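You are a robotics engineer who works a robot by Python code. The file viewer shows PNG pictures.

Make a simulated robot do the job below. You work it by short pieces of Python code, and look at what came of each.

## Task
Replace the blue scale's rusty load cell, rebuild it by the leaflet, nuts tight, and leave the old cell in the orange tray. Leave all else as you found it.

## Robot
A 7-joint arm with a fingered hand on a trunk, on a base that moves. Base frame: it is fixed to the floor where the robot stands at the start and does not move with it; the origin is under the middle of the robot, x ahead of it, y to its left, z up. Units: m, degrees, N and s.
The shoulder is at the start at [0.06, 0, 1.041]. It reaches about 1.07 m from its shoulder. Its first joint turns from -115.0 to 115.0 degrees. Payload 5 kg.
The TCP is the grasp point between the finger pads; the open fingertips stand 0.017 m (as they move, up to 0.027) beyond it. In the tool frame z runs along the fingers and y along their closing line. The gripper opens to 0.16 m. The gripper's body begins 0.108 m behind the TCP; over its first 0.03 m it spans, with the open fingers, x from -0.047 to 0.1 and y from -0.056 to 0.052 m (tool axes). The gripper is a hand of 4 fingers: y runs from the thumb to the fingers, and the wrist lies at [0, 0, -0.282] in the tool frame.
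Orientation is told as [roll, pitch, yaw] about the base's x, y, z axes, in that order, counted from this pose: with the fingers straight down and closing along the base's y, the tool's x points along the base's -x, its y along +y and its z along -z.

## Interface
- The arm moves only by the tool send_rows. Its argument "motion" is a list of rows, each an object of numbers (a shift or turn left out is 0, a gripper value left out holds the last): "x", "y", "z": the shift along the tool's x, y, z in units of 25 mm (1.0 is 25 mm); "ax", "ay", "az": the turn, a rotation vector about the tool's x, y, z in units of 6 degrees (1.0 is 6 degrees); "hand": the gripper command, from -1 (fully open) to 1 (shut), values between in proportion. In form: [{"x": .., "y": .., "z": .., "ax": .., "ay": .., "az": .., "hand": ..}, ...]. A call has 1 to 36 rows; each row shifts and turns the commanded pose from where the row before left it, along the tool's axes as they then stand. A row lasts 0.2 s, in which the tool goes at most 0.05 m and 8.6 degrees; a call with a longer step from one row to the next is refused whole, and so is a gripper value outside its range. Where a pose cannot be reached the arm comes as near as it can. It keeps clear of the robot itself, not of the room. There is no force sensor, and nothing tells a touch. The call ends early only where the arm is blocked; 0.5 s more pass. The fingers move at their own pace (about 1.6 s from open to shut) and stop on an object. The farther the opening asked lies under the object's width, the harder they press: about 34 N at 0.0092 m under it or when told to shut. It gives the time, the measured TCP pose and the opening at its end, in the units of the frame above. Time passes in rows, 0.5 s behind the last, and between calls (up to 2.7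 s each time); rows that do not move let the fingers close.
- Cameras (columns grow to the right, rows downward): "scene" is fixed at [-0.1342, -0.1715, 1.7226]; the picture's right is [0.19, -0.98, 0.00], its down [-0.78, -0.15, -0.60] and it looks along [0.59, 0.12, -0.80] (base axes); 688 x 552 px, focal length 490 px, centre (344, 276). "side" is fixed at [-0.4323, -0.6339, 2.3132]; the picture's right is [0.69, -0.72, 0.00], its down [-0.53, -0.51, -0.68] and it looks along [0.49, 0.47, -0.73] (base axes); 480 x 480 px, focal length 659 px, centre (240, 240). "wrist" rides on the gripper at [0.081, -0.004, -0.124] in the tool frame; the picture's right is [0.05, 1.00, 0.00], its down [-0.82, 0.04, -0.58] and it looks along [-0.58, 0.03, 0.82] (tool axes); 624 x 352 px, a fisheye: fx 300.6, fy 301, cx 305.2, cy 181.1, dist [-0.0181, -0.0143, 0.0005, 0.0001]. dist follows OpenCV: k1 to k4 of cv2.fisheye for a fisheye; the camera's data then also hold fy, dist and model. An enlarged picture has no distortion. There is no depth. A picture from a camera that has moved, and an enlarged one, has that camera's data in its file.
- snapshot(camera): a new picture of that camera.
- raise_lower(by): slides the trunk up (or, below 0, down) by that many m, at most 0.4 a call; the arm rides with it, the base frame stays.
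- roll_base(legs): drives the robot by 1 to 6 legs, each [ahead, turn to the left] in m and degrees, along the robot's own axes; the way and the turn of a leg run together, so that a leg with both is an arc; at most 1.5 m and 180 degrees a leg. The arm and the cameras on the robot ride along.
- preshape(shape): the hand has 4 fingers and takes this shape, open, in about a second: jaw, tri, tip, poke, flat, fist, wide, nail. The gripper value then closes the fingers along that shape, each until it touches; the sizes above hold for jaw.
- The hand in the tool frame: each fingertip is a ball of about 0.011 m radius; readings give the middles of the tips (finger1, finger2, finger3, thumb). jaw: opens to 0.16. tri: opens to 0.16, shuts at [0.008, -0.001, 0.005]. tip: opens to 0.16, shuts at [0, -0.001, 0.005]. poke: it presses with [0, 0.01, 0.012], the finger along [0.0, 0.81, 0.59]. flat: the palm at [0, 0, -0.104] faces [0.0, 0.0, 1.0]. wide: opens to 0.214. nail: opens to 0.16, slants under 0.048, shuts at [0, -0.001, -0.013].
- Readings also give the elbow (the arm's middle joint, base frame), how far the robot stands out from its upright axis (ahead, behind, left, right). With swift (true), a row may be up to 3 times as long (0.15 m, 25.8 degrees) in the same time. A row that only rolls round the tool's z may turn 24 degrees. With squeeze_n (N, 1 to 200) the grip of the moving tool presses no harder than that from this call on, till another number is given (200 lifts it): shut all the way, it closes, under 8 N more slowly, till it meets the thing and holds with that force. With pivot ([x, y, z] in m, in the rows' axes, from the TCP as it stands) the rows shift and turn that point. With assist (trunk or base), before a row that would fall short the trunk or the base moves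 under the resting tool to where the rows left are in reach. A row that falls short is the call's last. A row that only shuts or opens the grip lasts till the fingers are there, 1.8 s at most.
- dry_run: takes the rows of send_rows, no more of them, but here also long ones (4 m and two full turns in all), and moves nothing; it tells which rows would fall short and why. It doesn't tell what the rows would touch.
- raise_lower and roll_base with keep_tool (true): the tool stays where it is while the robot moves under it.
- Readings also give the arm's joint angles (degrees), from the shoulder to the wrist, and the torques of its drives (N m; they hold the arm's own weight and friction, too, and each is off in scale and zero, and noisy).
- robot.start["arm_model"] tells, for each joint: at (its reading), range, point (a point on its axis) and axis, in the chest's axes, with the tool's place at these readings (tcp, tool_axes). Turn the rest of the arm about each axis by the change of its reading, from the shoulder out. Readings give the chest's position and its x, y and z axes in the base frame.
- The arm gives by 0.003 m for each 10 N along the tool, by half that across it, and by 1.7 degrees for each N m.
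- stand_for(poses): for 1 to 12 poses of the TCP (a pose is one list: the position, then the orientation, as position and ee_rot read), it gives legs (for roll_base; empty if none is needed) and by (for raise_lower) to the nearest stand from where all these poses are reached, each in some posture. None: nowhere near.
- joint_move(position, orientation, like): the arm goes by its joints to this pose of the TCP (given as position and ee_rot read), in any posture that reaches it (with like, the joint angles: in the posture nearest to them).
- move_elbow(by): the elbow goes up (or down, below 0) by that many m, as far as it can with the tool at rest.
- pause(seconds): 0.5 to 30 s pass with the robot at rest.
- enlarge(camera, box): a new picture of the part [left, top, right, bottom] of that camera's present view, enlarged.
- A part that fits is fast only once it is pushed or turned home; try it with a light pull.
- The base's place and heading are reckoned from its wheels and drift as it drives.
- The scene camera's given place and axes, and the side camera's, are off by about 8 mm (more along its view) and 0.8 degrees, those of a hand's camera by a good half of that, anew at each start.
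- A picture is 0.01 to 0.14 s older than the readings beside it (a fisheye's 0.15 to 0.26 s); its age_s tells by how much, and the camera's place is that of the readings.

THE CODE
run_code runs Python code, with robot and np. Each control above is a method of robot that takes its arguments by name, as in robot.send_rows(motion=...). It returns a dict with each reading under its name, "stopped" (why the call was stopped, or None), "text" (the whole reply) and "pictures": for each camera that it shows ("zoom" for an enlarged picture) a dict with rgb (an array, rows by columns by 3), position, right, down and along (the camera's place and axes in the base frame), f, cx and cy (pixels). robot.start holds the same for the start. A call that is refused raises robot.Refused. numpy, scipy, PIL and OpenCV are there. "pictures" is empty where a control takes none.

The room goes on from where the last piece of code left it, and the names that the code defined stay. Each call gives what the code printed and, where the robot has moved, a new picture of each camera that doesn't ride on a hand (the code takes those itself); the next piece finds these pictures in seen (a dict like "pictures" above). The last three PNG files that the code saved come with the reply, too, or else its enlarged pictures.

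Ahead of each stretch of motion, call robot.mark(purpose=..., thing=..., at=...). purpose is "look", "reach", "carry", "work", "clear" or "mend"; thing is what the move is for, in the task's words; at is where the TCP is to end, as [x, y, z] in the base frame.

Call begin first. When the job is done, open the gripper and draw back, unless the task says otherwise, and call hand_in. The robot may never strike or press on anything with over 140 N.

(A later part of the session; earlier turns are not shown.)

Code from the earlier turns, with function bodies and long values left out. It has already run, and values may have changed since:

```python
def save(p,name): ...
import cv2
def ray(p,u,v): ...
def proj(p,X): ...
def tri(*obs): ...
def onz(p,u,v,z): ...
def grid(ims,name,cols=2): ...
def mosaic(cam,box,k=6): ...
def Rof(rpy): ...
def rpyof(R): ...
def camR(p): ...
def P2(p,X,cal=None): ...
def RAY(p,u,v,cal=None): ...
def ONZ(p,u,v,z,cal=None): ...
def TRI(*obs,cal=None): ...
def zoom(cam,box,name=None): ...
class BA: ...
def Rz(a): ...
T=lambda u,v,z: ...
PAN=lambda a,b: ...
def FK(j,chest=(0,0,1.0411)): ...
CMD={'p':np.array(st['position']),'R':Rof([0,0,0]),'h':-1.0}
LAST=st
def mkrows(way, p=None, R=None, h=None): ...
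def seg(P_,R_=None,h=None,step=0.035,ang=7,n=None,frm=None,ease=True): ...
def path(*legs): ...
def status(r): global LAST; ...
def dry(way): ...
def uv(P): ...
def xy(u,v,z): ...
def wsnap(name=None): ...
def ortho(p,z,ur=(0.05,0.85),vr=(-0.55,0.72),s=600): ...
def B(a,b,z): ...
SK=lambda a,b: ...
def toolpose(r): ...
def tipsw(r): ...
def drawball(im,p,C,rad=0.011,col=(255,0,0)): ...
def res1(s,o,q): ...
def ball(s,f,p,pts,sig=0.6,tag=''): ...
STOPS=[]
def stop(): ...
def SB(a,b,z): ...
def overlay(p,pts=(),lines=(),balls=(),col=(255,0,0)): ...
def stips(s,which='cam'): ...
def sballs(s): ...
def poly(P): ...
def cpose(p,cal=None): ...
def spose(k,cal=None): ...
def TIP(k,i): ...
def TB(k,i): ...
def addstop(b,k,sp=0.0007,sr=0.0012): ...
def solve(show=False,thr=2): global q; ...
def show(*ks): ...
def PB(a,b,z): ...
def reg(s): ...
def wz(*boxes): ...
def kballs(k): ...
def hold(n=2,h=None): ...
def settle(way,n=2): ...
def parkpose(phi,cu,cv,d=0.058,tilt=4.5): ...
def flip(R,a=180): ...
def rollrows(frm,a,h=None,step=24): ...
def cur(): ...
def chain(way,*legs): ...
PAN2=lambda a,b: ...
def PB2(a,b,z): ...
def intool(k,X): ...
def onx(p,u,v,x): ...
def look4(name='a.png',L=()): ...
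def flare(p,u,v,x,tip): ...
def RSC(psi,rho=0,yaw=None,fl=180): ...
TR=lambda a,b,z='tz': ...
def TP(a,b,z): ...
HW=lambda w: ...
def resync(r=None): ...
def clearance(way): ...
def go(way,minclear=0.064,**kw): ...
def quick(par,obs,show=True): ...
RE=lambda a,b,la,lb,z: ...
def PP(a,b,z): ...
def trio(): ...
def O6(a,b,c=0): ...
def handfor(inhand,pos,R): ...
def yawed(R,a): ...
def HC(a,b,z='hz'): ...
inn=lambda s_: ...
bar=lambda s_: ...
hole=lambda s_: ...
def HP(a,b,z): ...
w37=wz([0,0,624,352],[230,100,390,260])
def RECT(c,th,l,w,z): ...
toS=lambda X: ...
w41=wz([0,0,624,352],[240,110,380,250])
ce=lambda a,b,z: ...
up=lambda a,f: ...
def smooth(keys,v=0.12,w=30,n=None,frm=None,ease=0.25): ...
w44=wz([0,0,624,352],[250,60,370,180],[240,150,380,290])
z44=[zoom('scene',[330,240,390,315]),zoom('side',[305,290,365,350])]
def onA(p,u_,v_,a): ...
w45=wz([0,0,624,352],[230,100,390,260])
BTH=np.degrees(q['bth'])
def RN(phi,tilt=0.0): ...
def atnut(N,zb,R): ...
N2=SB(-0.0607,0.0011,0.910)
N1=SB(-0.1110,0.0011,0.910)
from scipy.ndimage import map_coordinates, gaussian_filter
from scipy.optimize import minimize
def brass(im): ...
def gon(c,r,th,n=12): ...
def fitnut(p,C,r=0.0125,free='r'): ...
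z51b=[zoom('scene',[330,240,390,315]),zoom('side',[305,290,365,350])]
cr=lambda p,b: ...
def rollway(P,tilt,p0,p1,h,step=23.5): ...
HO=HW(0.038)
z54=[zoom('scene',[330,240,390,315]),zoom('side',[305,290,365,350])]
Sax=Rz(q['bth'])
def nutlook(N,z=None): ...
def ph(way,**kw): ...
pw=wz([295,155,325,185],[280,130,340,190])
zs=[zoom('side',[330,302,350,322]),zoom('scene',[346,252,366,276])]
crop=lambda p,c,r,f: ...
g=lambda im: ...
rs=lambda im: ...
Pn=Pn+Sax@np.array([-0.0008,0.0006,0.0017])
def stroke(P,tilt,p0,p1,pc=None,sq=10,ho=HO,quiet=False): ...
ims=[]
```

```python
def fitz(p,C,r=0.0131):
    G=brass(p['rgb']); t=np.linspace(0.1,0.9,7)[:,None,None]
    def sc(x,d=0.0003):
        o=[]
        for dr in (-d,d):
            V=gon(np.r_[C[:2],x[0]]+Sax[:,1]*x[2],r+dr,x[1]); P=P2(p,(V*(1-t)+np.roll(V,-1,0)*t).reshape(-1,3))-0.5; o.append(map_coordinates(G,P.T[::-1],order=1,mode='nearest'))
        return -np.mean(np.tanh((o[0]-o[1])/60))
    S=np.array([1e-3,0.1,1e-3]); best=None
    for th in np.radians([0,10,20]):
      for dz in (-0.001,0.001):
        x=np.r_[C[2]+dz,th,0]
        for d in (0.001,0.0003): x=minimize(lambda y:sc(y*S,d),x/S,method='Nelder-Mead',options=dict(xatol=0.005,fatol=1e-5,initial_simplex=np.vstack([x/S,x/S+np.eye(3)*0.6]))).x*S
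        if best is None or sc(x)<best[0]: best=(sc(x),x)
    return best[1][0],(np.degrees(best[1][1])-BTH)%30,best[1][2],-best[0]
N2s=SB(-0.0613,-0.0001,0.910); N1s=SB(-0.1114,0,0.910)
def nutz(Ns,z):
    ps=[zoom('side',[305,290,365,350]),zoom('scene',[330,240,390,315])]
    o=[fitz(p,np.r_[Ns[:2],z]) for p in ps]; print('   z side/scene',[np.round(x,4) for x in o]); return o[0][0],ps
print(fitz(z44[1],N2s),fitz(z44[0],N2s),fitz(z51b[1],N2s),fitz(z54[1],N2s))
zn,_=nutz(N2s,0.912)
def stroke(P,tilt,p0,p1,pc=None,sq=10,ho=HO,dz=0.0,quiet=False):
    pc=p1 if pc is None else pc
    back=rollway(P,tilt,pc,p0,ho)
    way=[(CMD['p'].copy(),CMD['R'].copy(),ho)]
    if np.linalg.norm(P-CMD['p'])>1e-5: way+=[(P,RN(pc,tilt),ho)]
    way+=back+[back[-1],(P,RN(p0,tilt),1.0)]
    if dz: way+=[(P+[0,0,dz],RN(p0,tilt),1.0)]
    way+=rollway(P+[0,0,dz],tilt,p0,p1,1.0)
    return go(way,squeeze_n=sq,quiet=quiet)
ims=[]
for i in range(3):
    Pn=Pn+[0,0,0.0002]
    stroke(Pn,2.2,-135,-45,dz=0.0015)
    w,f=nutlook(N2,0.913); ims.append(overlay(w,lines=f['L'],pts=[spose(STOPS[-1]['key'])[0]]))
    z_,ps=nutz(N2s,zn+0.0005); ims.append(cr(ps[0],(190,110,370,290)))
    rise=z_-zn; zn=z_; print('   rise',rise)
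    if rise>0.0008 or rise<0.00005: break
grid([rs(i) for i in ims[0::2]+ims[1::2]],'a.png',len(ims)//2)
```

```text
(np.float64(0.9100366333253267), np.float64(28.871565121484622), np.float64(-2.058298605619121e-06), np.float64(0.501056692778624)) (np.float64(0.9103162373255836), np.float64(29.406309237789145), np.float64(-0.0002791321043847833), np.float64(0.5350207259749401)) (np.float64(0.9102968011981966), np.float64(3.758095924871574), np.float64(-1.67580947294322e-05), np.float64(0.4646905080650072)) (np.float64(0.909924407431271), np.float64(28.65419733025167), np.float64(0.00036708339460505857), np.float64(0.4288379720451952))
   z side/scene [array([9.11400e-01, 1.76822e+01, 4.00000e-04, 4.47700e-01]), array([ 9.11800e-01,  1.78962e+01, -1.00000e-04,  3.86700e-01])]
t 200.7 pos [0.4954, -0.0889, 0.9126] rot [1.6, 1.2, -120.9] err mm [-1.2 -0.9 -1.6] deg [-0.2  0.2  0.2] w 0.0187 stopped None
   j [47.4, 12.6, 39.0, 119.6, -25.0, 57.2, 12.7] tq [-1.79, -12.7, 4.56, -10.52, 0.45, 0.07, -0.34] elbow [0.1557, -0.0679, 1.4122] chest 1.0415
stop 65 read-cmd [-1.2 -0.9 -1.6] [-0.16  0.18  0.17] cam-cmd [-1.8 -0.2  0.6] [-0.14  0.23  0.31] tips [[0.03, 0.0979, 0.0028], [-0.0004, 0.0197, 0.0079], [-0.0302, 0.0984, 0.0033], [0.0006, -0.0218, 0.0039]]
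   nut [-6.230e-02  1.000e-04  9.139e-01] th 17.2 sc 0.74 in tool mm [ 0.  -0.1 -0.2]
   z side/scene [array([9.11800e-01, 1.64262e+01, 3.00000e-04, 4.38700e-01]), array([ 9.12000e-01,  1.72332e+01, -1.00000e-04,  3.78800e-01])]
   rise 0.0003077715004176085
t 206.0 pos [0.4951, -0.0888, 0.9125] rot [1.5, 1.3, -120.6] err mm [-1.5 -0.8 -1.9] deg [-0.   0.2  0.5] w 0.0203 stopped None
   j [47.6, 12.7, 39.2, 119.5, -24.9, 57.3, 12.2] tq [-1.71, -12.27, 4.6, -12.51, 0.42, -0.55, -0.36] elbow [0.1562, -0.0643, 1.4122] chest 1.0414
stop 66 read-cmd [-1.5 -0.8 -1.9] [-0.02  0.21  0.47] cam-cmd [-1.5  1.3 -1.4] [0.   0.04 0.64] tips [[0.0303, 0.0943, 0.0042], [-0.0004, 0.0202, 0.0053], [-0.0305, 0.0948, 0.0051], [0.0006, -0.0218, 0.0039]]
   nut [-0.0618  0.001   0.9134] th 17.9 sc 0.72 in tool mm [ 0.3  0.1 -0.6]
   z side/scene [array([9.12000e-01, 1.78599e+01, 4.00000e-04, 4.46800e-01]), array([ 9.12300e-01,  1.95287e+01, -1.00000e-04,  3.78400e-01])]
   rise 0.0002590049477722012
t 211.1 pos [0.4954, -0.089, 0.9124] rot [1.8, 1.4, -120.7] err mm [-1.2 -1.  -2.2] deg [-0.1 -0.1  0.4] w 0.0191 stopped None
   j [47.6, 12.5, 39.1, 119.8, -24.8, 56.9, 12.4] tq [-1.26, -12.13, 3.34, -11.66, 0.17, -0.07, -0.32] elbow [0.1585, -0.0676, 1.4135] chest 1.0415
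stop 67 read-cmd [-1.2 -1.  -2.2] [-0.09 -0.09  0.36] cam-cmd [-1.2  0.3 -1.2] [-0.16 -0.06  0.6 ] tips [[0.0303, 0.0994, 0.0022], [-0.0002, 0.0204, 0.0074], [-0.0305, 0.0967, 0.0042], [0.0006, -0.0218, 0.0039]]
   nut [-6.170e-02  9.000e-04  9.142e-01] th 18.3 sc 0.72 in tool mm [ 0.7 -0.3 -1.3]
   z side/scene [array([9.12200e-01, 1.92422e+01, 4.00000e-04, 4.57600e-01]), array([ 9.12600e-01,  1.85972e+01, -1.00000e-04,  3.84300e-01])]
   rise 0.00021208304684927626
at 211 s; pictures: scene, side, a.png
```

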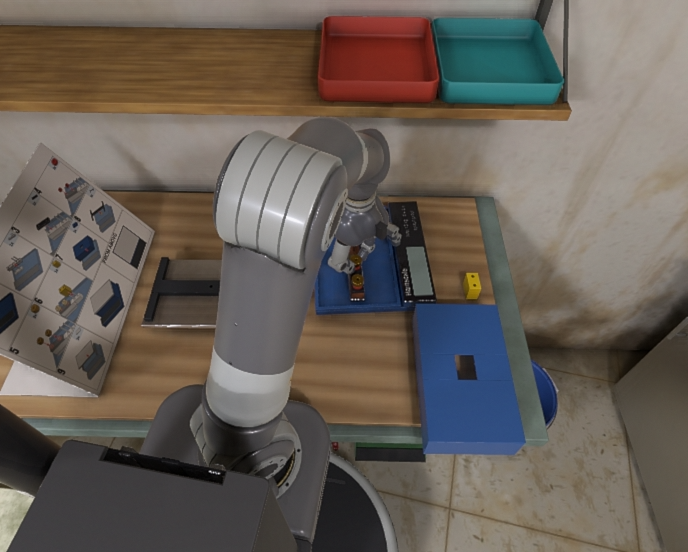

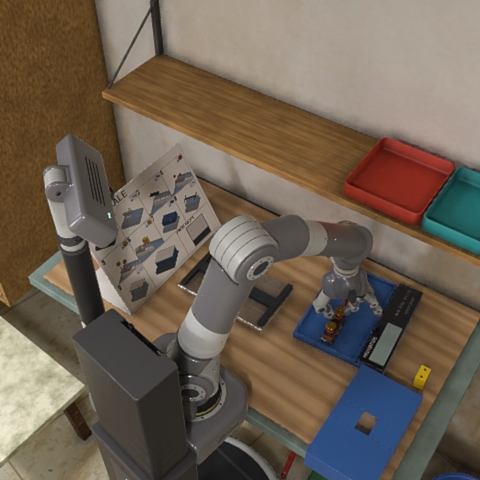

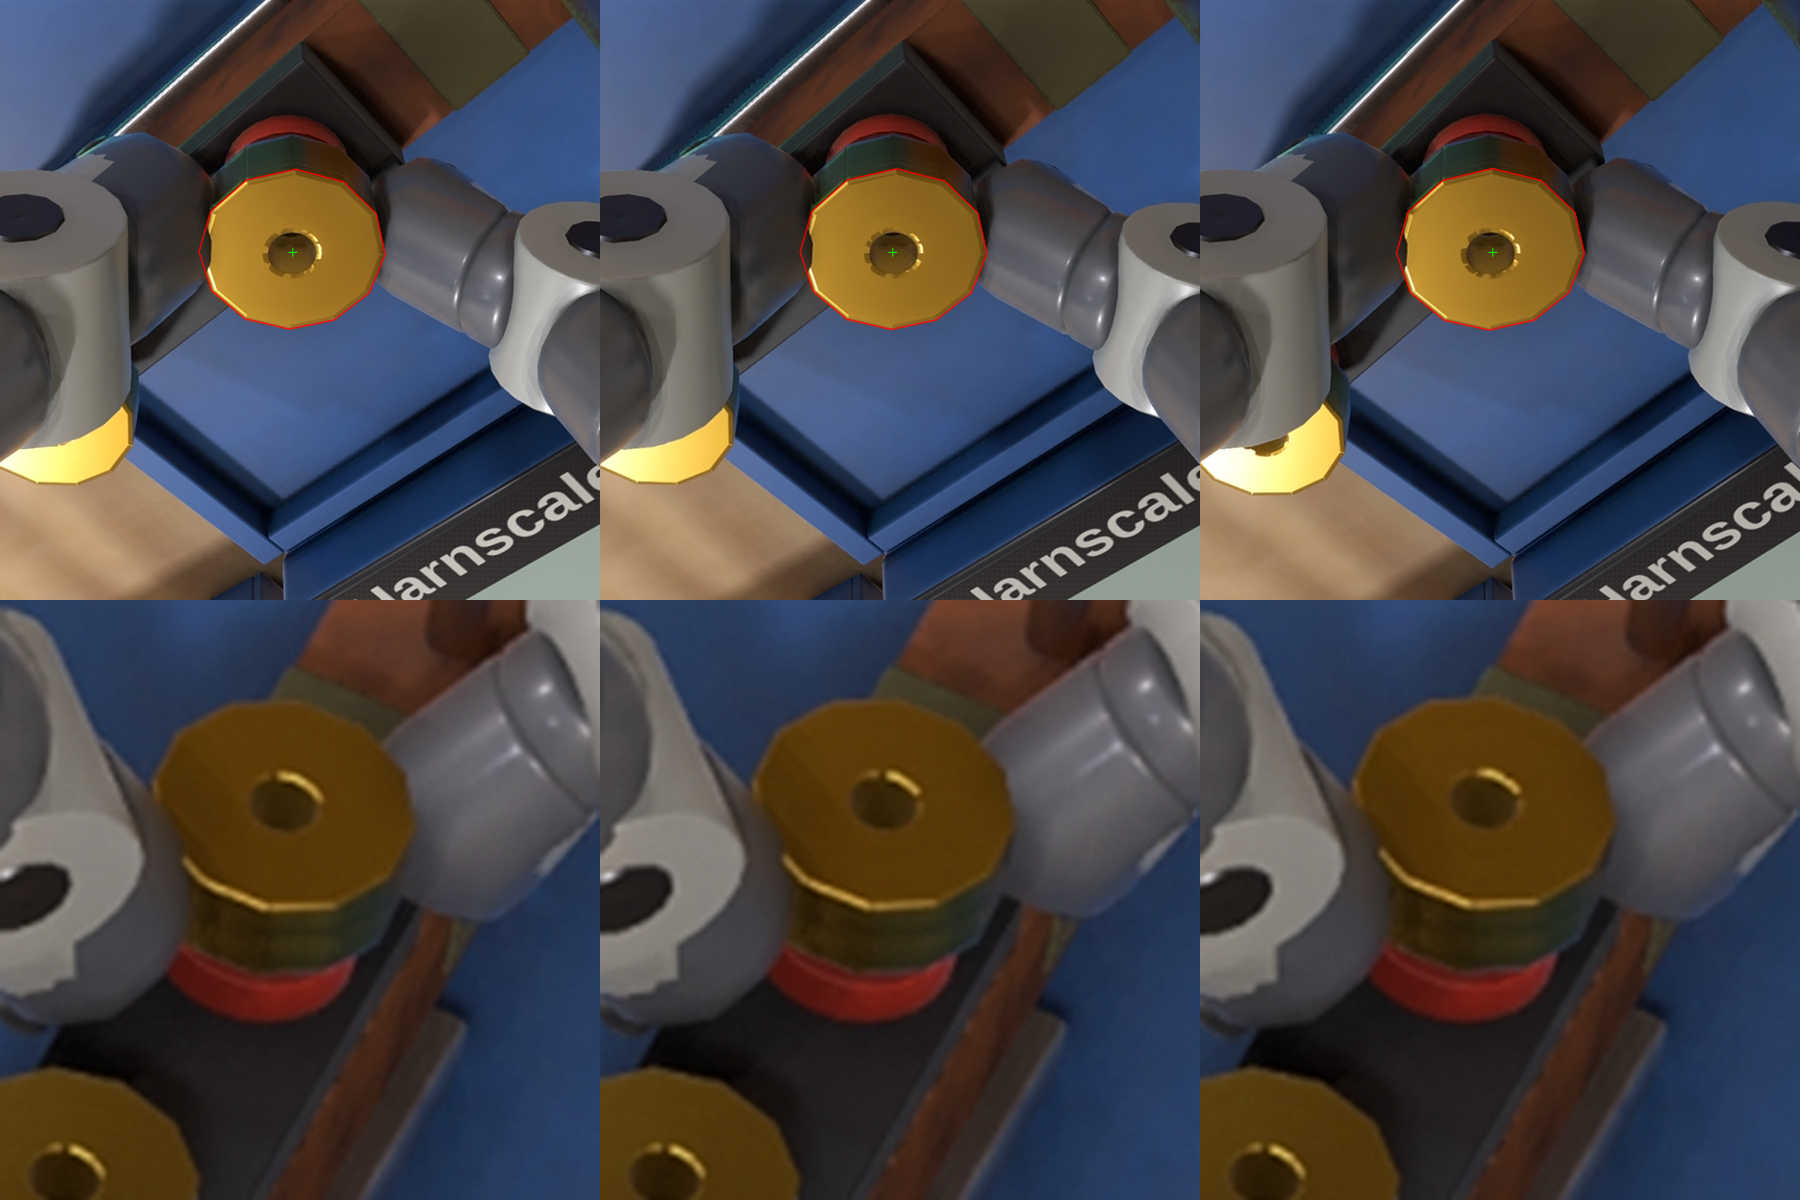

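```python
for i in range(6):
    Pn=Pn+[0,0,0.0002]
    stroke(Pn,2.2,-135,-45,dz=0.0013)
    w,f=nutlook(N2,0.914)
    z_,ps=nutz(N2s,zn+0.0005)
    rise=z_-zn; zn=z_; print('   rise',rise)
    if rise>0.0007 or rise<0.00005: break
grid([rs(overlay(w,lines=f['L'])),rs(cr(ps[0],(190,110,370,290))),rs(cr(ps[1],(230,90,410,270)))],'a.png',3)
```

```text
t 216.4 pos [0.4944, -0.0864, 0.9114] rot [1.6, 1.3, -120.6] err mm [-2.2  1.6 -3.2] deg [-0.1  0.1  0.5] w 0.0195 stopped None
   j [46.0, 12.4, 37.5, 119.4, -24.4, 57.4, 11.8] tq [-0.86, -12.8, 3.65, -12.95, 0.12, -0.85, -0.36] elbow [0.1565, -0.0645, 1.4146] chest 1.0412
stop 68 read-cmd [-2.2  1.6 -3.2] [-0.07  0.13  0.47] cam-cmd [-0.7  0.6 -0.1] [-0.03  0.14  0.63] tips [[0.0298, 0.0984, 0.0044], [0.0004, 0.0207, 0.0061], [-0.0305, 0.0949, 0.0036], [-0.0005, -0.0216, 0.0034]]
   nut [-0.0617  0.0012  0.9135] th 18.4 sc 0.76 in tool mm [-0.3  0.4 -0.5]
   z side/scene [array([9.12500e-01, 1.76228e+01, 4.00000e-04, 4.49200e-01]), array([ 0.9128, 18.0701, -0.    ,  0.3896])]
   rise 0.00030802727802214935
t 221.5 pos [0.4945, -0.0877, 0.9129] rot [1.6, 1.3, -121.1] err mm [-2.1  0.3 -1.9] deg [-0.1  0.1 -0. ] w 0.018 stopped None
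   j [46.0, 12.4, 37.6, 119.6, -24.5, 57.2, 12.6] tq [-1.31, -12.98, 3.34, -12.87, -0.08, -0.62, -0.35] elbow [0.1565, -0.0645, 1.4146] chest 1.0416
stop 69 read-cmd [-2.1  0.3 -1.9] [-0.07  0.13 -0.03] cam-cmd [-1.5  1.6 -1.1] [-0.15  0.1   0.18] tips [[0.0298, 0.1024, 0.002], [-0.0005, 0.0216, 0.0064], [-0.0298, 0.1011, 0.0013], [-0.0005, -0.0216, 0.0034]]
   nut [-6.170e-02  5.000e-04  9.147e-01] th 18.4 sc 0.77 in tool mm [-0.4  1.1 -1.4]
   z side/scene [array([9.12800e-01, 1.91359e+01, 4.00000e-04, 4.63500e-01]), array([ 9.13100e-01,  1.84394e+01, -1.00000e-04,  4.17700e-01])]
   rise 0.00021683564937213795
t 226.6 pos [0.496, -0.0887, 0.914] rot [1.5, 1.5, -121.0] err mm [-0.6 -0.7 -1. ] deg [0.2 0.1 0.1] w 0.0205 stopped None
   j [46.6, 12.4, 38.1, 119.4, -24.4, 57.4, 12.2] tq [-0.92, -12.47, 2.98, -11.79, -0.11, -0.21, -0.34] elbow [0.1543, -0.067, 1.4108] chest 1.041
stop 70 read-cmd [-0.6 -0.7 -1. ] [0.15 0.11 0.07] cam-cmd [-1.3  1.  -1.1] [0.02 0.15 0.21] tips [[0.0298, 0.1051, -0.0005], [-0.0004, 0.0201, 0.006], [-0.0296, 0.0975, 0.0027], [0.0003, -0.0221, 0.0037]]
   nut [-6.170e-02  5.000e-04  9.146e-01] th 16.9 sc 0.75 in tool mm [-0.1 -0.1 -0.7]
   z side/scene [array([9.13100e-01, 1.74902e+01, 4.00000e-04, 4.49700e-01]), array([ 0.9133, 17.5583, -0.    ,  0.3789])]
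   rise 0.0003092738094345737
t 231.6 pos [0.4965, -0.0885, 0.9143] rot [1.8, 1.4, -121.0] err mm [-0.1 -0.5 -0.9] deg [-0.1 -0.1  0.1] w 0.0199 stopped None
   j [46.7, 12.4, 38.2, 119.6, -24.7, 57.1, 12.7] tq [-1.87, -10.93, 3.87, -9.86, 0.51, 0.41, -0.3] elbow [0.1581, -0.0643, 1.411] chest 1.0418
stop 71 read-cmd [-0.1 -0.5 -0.9] [-0.09 -0.09  0.06] cam-cmd [-0.   0.  -1.4] [-0.14  0.02  0.21] tips [[0.03, 0.0992, 0.0035], [0.0003, 0.0204, 0.0073], [-0.0306, 0.0988, 0.0029], [0.0005, -0.0225, 0.0035]]
   nut [-6.130e-02  2.000e-04  9.148e-01] th 16.9 sc 0.74 in tool mm [-0.2 -0.5 -0.8]
   z side/scene [array([9.13200e-01, 1.80738e+01, 4.00000e-04, 4.52000e-01]), array([ 0.9136, 18.0875, -0.    ,  0.3879])]
   rise 0.00015765344148899185
t 236.8 pos [0.4966, -0.088, 0.9169] rot [1.7, 1.5, -121.0] err mm [0.  0.  1.5] deg [ 0.  -0.1  0.1] w 0.0198 stopped None
   j [45.1, 11.9, 36.3, 119.5, -23.5, 57.2, 11.5] tq [-0.84, -12.81, 2.49, -10.35, -0.21, -0.11, -0.26] elbow [0.1566, -0.0626, 1.4136] chest 1.0414
stop 72 read-cmd [0.  0.  1.5] [ 0.05 -0.06  0.06] cam-cmd [-1.6  1.  -1.2] [-0.05 -0.04  0.19] tips [[0.0298, 0.1064, -0.0005], [0.0002, 0.0201, 0.0065], [-0.0301, 0.1014, 0.0029], [0.0005, -0.0231, 0.004]]
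   nut [-0.0616  0.0015  0.9176] th 17.8 sc 0.74 in tool mm [ 0.2 -0.6 -2.1]
   z side/scene [array([9.15700e-01, 1.82408e+01, 6.00000e-04, 4.60000e-01]), array([9.16000e-01, 1.96155e+01, 4.00000e-04, 3.66300e-01])]
   rise 0.002507917825383177
at 237 s; pictures: scene, side, a.png
```

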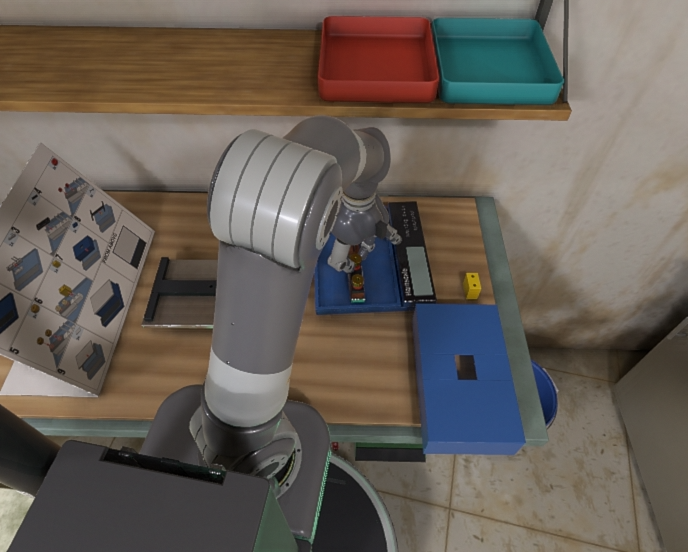

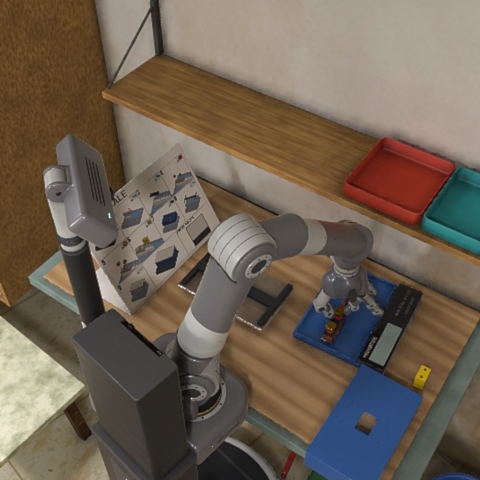

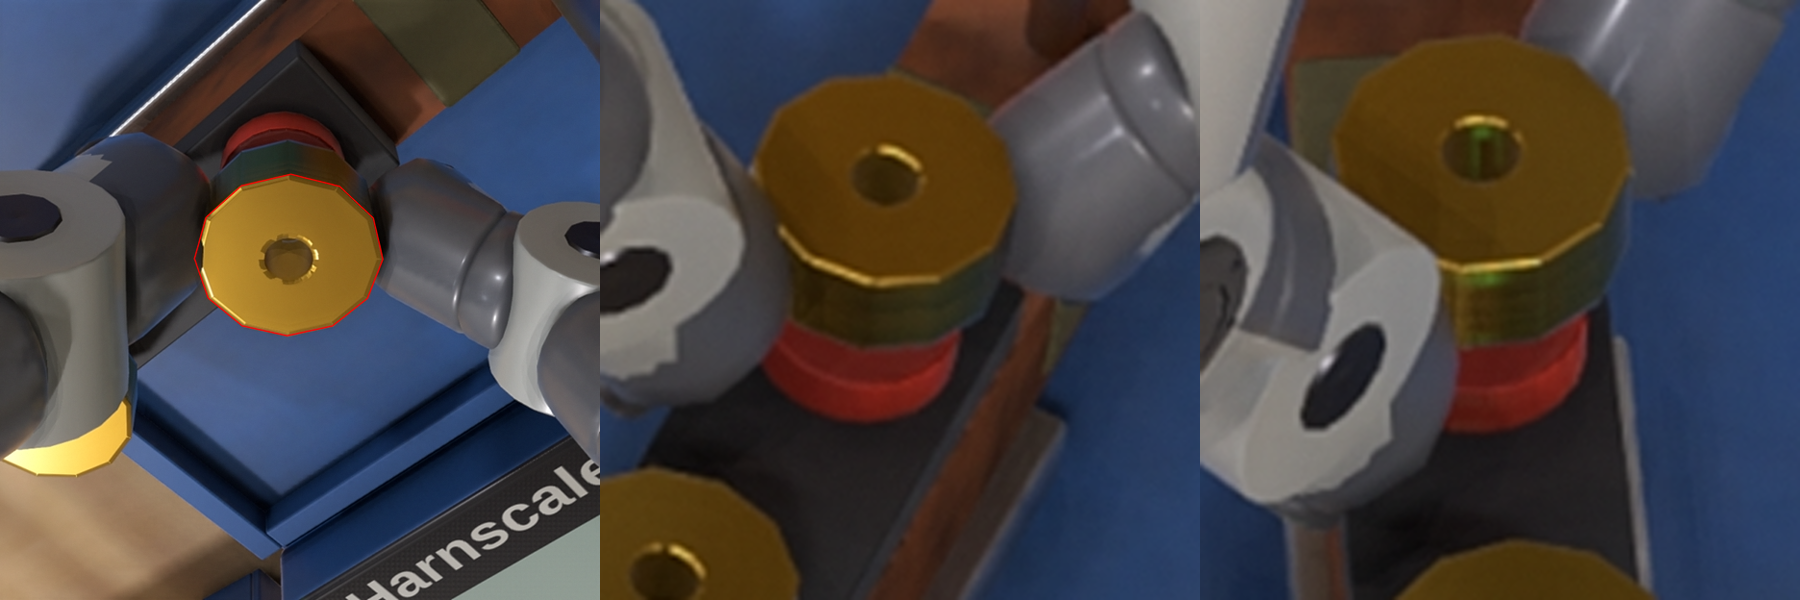

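```python
zk=[zoom('scene',[130,245,300,340]),zoom('side',[170,235,300,340])]
h1=ONZ(w37[1],268,124,0.8812);h2=ONZ(w37[1],261,271,0.8812); kc=(h1+h2)/2
print(uv(kc),np.degrees(np.arctan2(*(h1-h2)[1::-1])))
KP=dict(c=kc[:2],th=np.radians(100))
def KK(a,b,z): return np.r_[KP['c'],0]+Rz(KP['th'])@np.array([a,b,z])
def Hlines(F,z):
    L=poly([F(a*0.1315,b*0.016,z) for a,b in((1,1),(1,-1),(-1,-1),(-1,1))])
    for s_ in (1,-1): L+=poly([F(s_*0.124+a*0.0075,b*0.08,z) for a,b in((1,1),(1,-1),(-1,-1),(-1,1))])
    return L
grid([overlay(p,lines=Hlines(KK,0.8812)) for p in zk+[w37[0],w45[0]]],'a.png')
```

```text
[0.42207467 0.12415767 0.8812    ] 100.36509385764592
at 237 s; pictures: a.png
```

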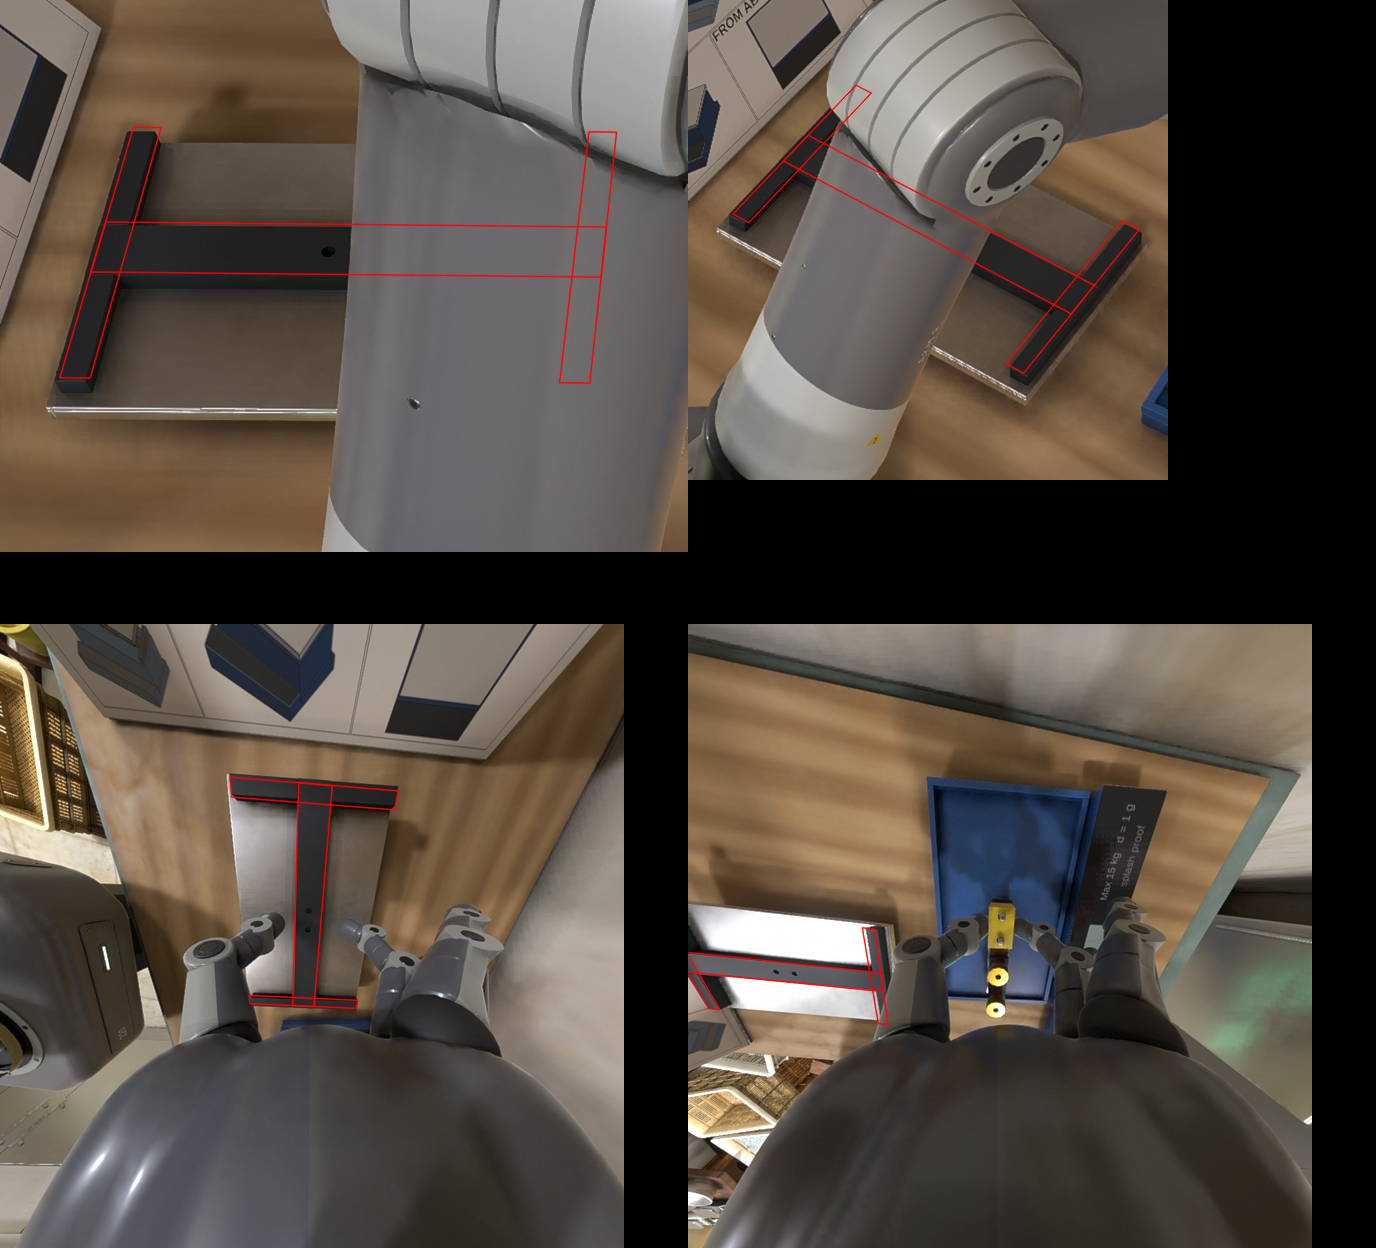

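```python
KF=lambda a,b:(lambda q:np.r_[q['kc'],0]+Rz(q['kt'])@np.array([a[0]*q['kl']+a[1]*q['kw'],b*q['kb'],q['kz']]))
KH=lambda a:(lambda q:np.r_[q['kc'],0]+Rz(q['kt'])@np.array([a,0,q['kz']]))
obs=[('p',KF((1,0),-1),zk[0],128,132),('p',KF((1,-1),-1),zk[0],156,132),('p',KF((1,0),1),zk[0],56,380),('p',KF((1,-1),1),zk[0],87,381),
 ('p',KF((-1,1),-1),zk[1],436,222),('p',KF((-1,0),-1),zk[1],453,232),('p',KF((-1,0),1),zk[1],336,374),('p',KF((-1,1),1),zk[1],318,364),('p',KF((1,0),1),zk[1],41,215),('p',KF((1,-1),1),zk[1],59,224),
 ('p',KH(0.012),w37[1],268,124,3),('p',KH(-0.012),w37[1],261,271,3),('p',KF((1,0),1),w37[0],228,150),('p',KF((1,0),-1),w37[0],398,163)]
kf=quick(dict(kc=kc[:2].copy(),kt=np.radians(100),kl=0.1315,kw=0.015,kb=0.08,kz=0.881),obs)
KP=dict(c=kf['kc'],th=kf['kt']); KZ=0.8805; KA=kf['kl']-kf['kw']/2
print(np.degrees(KP['th']),KA,[np.round(uv(KK(-KA,b,0)),4) for b in (0.065,0.032,-0.04)])
```

```text
cost 7.75220108250528 28
{'kc': array([0.3956, 0.1917]), 'kt': np.float64(1.7514), 'kl': np.float64(0.1337), 'kw': np.float64(0.0157), 'kb': np.float64(0.0798), 'kz': np.float64(0.8805)} {'kc': array([0.0003, 0.0003]), 'kt': np.float64(0.0025), 'kl': np.float64(0.0005), 'kw': np.float64(0.0006), 'kb': np.float64(0.0004), 'kz': np.float64(0.0006)}
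100.34621035841377 0.12583916841551288 [array([ 0.3587, -0.0024,  0.    ]), array([ 0.3917, -0.0019,  0.    ]), array([ 0.4637, -0.0007,  0.    ])]
at 237 s; pictures: none, as the robot has not moved
```

```python
PHK=np.degrees(KP['th'])-90-BTH-90
Rr=RN(PHK,0.5)
def rail(b,side=-1,z=0.0): return KK(side*KA,b,KZ+z)
Pr=rail(0.036,z=0.0105)+Rr[:,1]*0.0006
P0=CMD['p'].copy()
way=smooth([(P0+[-0.001,0,0.010],RN(-47,2.6),1.0),(P0+xy(-0.022,0.008,0.038),RN(-62,2.6),1.0),(xy(0.405,-0.07,0.945),RN(-85,1.5),1.0),(Pr+[0,-0.003,0.028],Rr,1.0),(Pr+[0,0,0.008],Rr,1.0)],v=0.14,w=40)
print(len(way),clearance(way))
robot.mark(purpose='carry',thing='far nut',at=Pr.tolist())
go(settle(way,1))
s=stop();k=reg(s); w73=wz([0,0,624,352],[230,100,390,260])
f=fitnut(w73[1],spose(k)[0],0.013,'z'); print(np.round(intool(k,f['c'])*1000,1),(f['c']-rail(0.036))*1000)
z73=[zoom('side',[305,290,365,350]),zoom('side',[235,280,295,340])]
grid([overlay(w73[0],lines=Hlines(KK,KZ)),overlay(w73[1],lines=Hlines(KK,KZ)+f['L'])]+[z['rgb'] for z in z73],'a.png')
```

```text
13 0.06730654130486725
t 239.8 pos [0.381, 0.0618, 0.8988] rot [0.0, 0.1, -169.7] err mm [-1.9  1.  -0.2] deg [-0.1  0.4 -0. ] w 0.0198 stopped None
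   j [41.6, -4.6, 51.1, 137.6, -9.1, 52.8, 71.7] tq [-0.77, -3.36, -0.01, -9.35, -0.2, -0.04, -0.33] elbow [0.0751, 0.0271, 1.4289] chest 1.0412
stop 73 read-cmd [-1.9  1.  -0.2] [-0.06  0.39 -0.05] cam-cmd [-0.5  3.1 -0.2] [-0.27  0.41  0.15] tips [[0.0298, 0.1064, -0.0005], [0.0002, 0.0201, 0.0065], [-0.0301, 0.1014, 0.0029], [-0.0001, -0.0222, 0.0042]]
[-2.2 -0.4  1.1] [-3.350242    1.44863872 17.20828907]
at 240 s; pictures: scene, side, a.png
```

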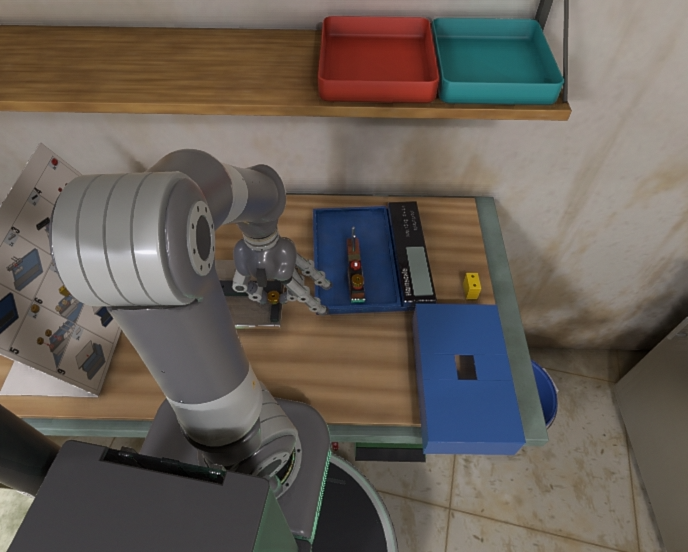

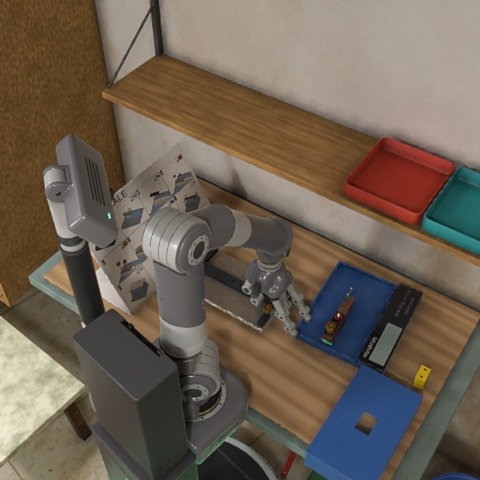

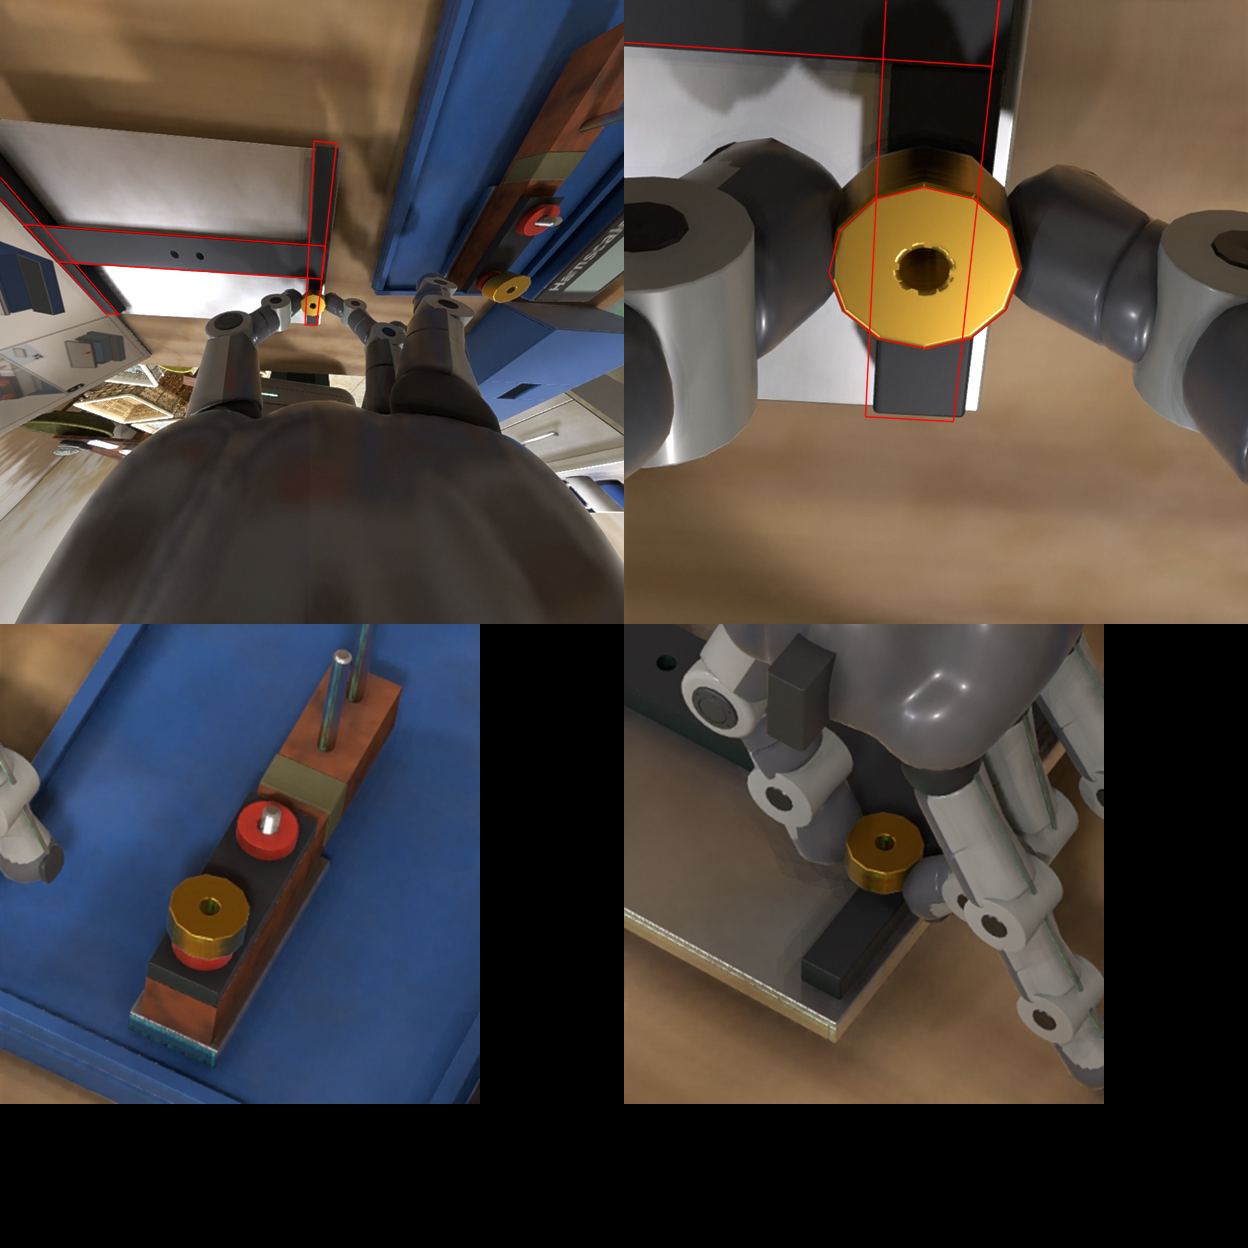

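```python
Pr=Pr+Rr[:,1]*0.001+Rr[:,0]*0.0015+[0,0,0.0003]
go([(Pr+[0,0,z],Rr,1.0) for z in (0.004,0.001,0,0)])
NUT2_PARK=dict(P=Pr.copy(),R=Rr.copy())
robot.mark(purpose='clear',thing='far nut',at=(Pr+[0,0,0.03]).tolist())
go([(Pr,Rr,HW(0.04))],quiet=True); print(LAST['fingertips'])
s=stop();k=reg(s); w74=wz([230,100,390,260])
f=fitnut(w74[0],spose(k)[0],0.013,'z'); print(np.round(intool(k,f['c'])*1000,1),(f['c']-rail(0.036))*1000); NUT2_PARK['c']=f['c']
z74=zoom('side',[235,280,295,340])
# stack heights from the bare stud
D=z73[0]
def onaxis(p,u_,v_,N): 
    o,d=RAY(p,u_,v_); t=((N[:2]-o[:2])@d[:2])/(d[:2]@d[:2]); X=o+t*d; return round(X[2],4),np.round((X-N)[:2]*1000,1)
print('stud tip',onaxis(D,272,812-624,N2s),'spacer top',onaxis(D,267,826-624,N2s),'pin tip',onaxis(D,343,655-624,SB(-0.0103,0,0)),'pin foot',onaxis(D,326,746-624,SB(-0.0103,0,0)))
grid([overlay(w74[0],lines=f['L']),z74['rgb']],'a.png')
```

```text
t 240.7 pos [0.3828, 0.0604, 0.8934] rot [-0.1, 0.2, -169.7] err mm [-1.7  0.3  2.1] deg [ 0.1  0.3 -0. ] w 0.0206 stopped None
   j [41.7, -3.1, 51.4, 137.8, -10.1, 51.3, 73.2] tq [0.11, -3.04, 0.02, -8.05, -0.34, -0.07, -0.33] elbow [0.083, 0.0189, 1.4316] chest 1.0413
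[[0.0308, 0.1239, -0.0136], [0.0, 0.0299, 0.0059], [-0.0301, 0.1231, -0.0128], [0.0003, -0.0329, 0.0044]]
stop 74 read-cmd [-0.8  0.1 -0. ] [-0.05  0.3  -0.05] cam-cmd [ 0.4  1.1 -0.7] [-0.23  0.26  0.25] tips [[0.0308, 0.1239, -0.0136], [0.0, 0.0299, 0.0059], [-0.0301, 0.1231, -0.0128], [0.0003, -0.0329, 0.0044]]
[-3.6 -1.7 -0.4] [-2.26475866  0.27020925 10.80945732]
stud tip (np.float64(0.9031), array([-0.2,  0.3])) spacer top (np.float64(0.8951), array([-0.6,  1. ])) pin tip (np.float64(0.9304), array([-0.4,  0.7])) pin foot (np.float64(0.8808), array([-0.4,  0.7]))
at 242 s; pictures: scene, side, a.png
```

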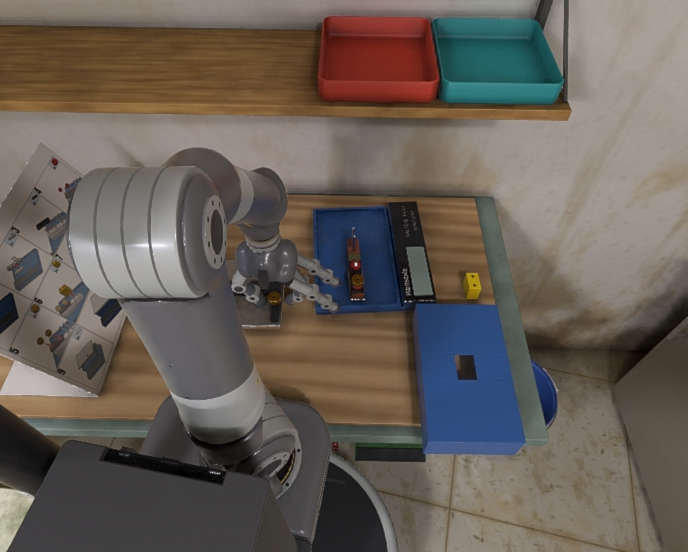

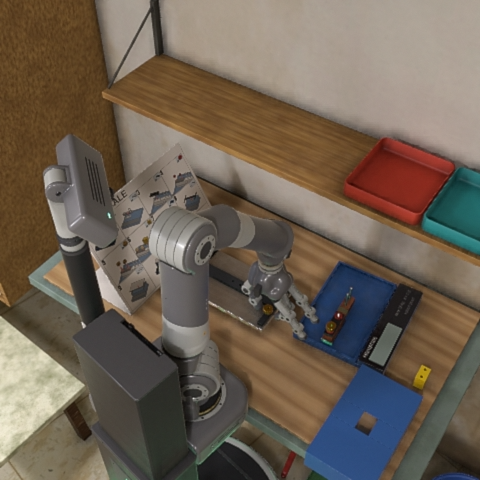

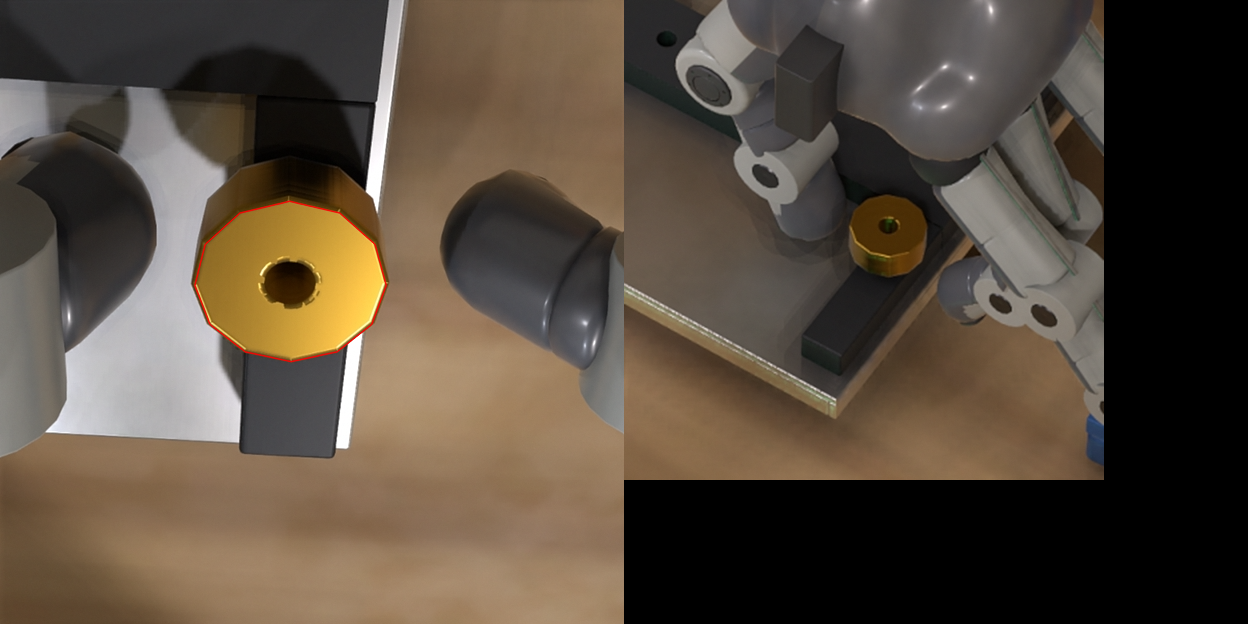

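```python
zs=zoom('scene',[255,275,300,320])
X,res=TRI((w74[0],290,281),(z74,264,225)); print(X,res,(X-rail(0.036))*1000)
for z in (0.891,0.8935,0.896):
    a_,b_=ONZ(w74[0],192,283,z),ONZ(w74[0],388,284,z); print(z,np.linalg.norm(a_-b_))
grid([zs['rgb'],zoom('side',[255,295,280,320])['rgb']],'a.png')
```

```text
[0.38322315 0.0624811  0.89457742] [array([-0.7,  0.2]), array([0.3, 0.1])] [ 0.44508705  1.07171068 14.07741862]
0.891 0.026665910240133553
0.8935 0.02613822943623833
0.896 0.02561054863234309
at 242 s; pictures: a.png
```

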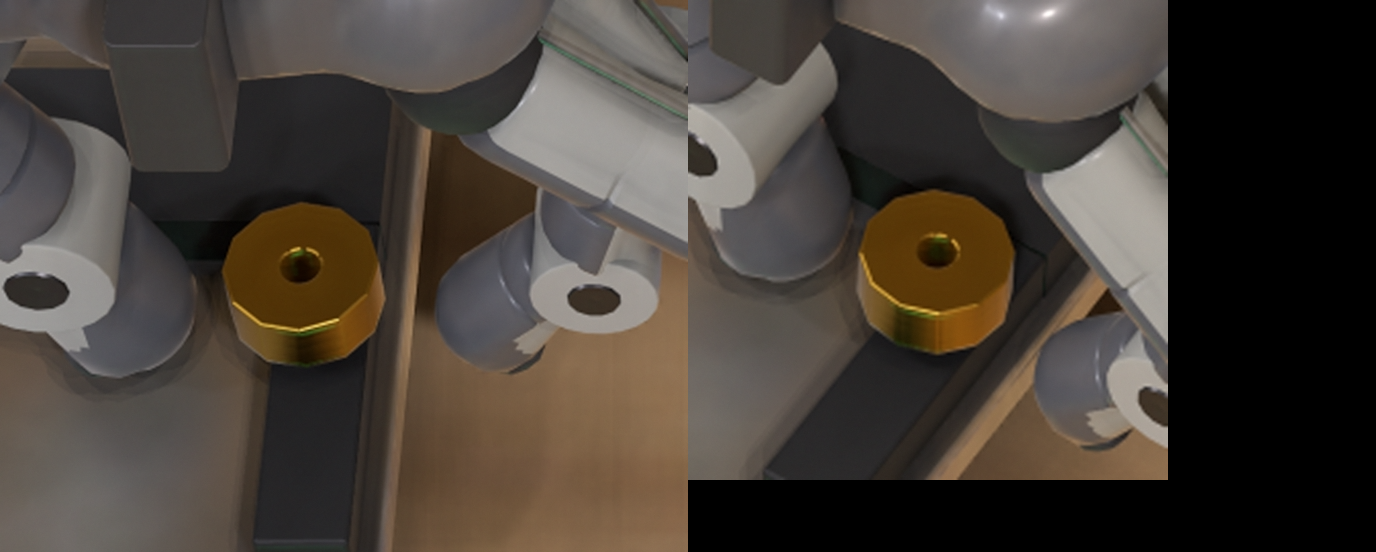

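```python
NUT2_PARK['c']=X
R1=RN(-155,0); P1=atnut(SB(-0.1108,0.0002,0.91),0.9057,R1)
P0=CMD['p'].copy()
way=smooth([(P0+[0,0,0.028],Rr,HO),(xy(0.41,-0.09,0.945),RN(-122,0),HO),(P1+[0,0.002,0.028],RN(-152,0),HO),(P1,R1,HO)],v=0.15,w=42)
print(len(way),clearance(way))
r=dry(way+rollway(P1,0,-155,-35,HO,60)+rollway(P1,0,-35,-205,HO,30))
robot.mark(purpose='reach',thing='near nut',at=P1.tolist())
go(settle(way,1))
w,f=nutlook(N1,0.910)
grid([overlay(w,lines=f['L'],pts=[spose(STOPS[-1]['key'])[0]]),zoom('side',[295,285,375,365])['rgb']],'a.png')
```

```text
12 0.10031999166781223
every row is in reach
fingertips at the last pose, as now bent (base frame): [[0.319, -0.105, 0.925], [0.417, -0.094, 0.905], [0.332, -0.047, 0.924], [0.479, -0.106, 0.907]]
t 245.0 pos [0.4464, -0.1001, 0.9101] rot [0.2, 0.2, 128.8] err mm [-1.5 -0.  -0.6] deg [-0.3  0.  -0.1] w 0.0392 stopped None
   j [50.7, 7.3, 38.2, 125.4, -21.6, 57.4, 117.3] tq [-0.62, -9.41, 2.26, -9.08, -0.12, 0.14, -0.35] elbow [0.1303, -0.0467, 1.4218] chest 1.0412
stop 75 read-cmd [-1.5 -0.  -0.6] [-0.28  0.03 -0.12] cam-cmd [-1.5 -0.6 -0.2] [-0.2   0.15  0.11] tips [[0.0304, 0.1245, -0.0156], [0.0, 0.0299, 0.0059], [-0.0294, 0.1255, -0.0148], [0.0006, -0.0325, 0.0035]]
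   nut [-0.1117  0.0021  0.9098] th 0.7 sc 0.71 in tool mm [-1.4 -1.3  0.5]
at 245 s; pictures: scene, side, a.png
```

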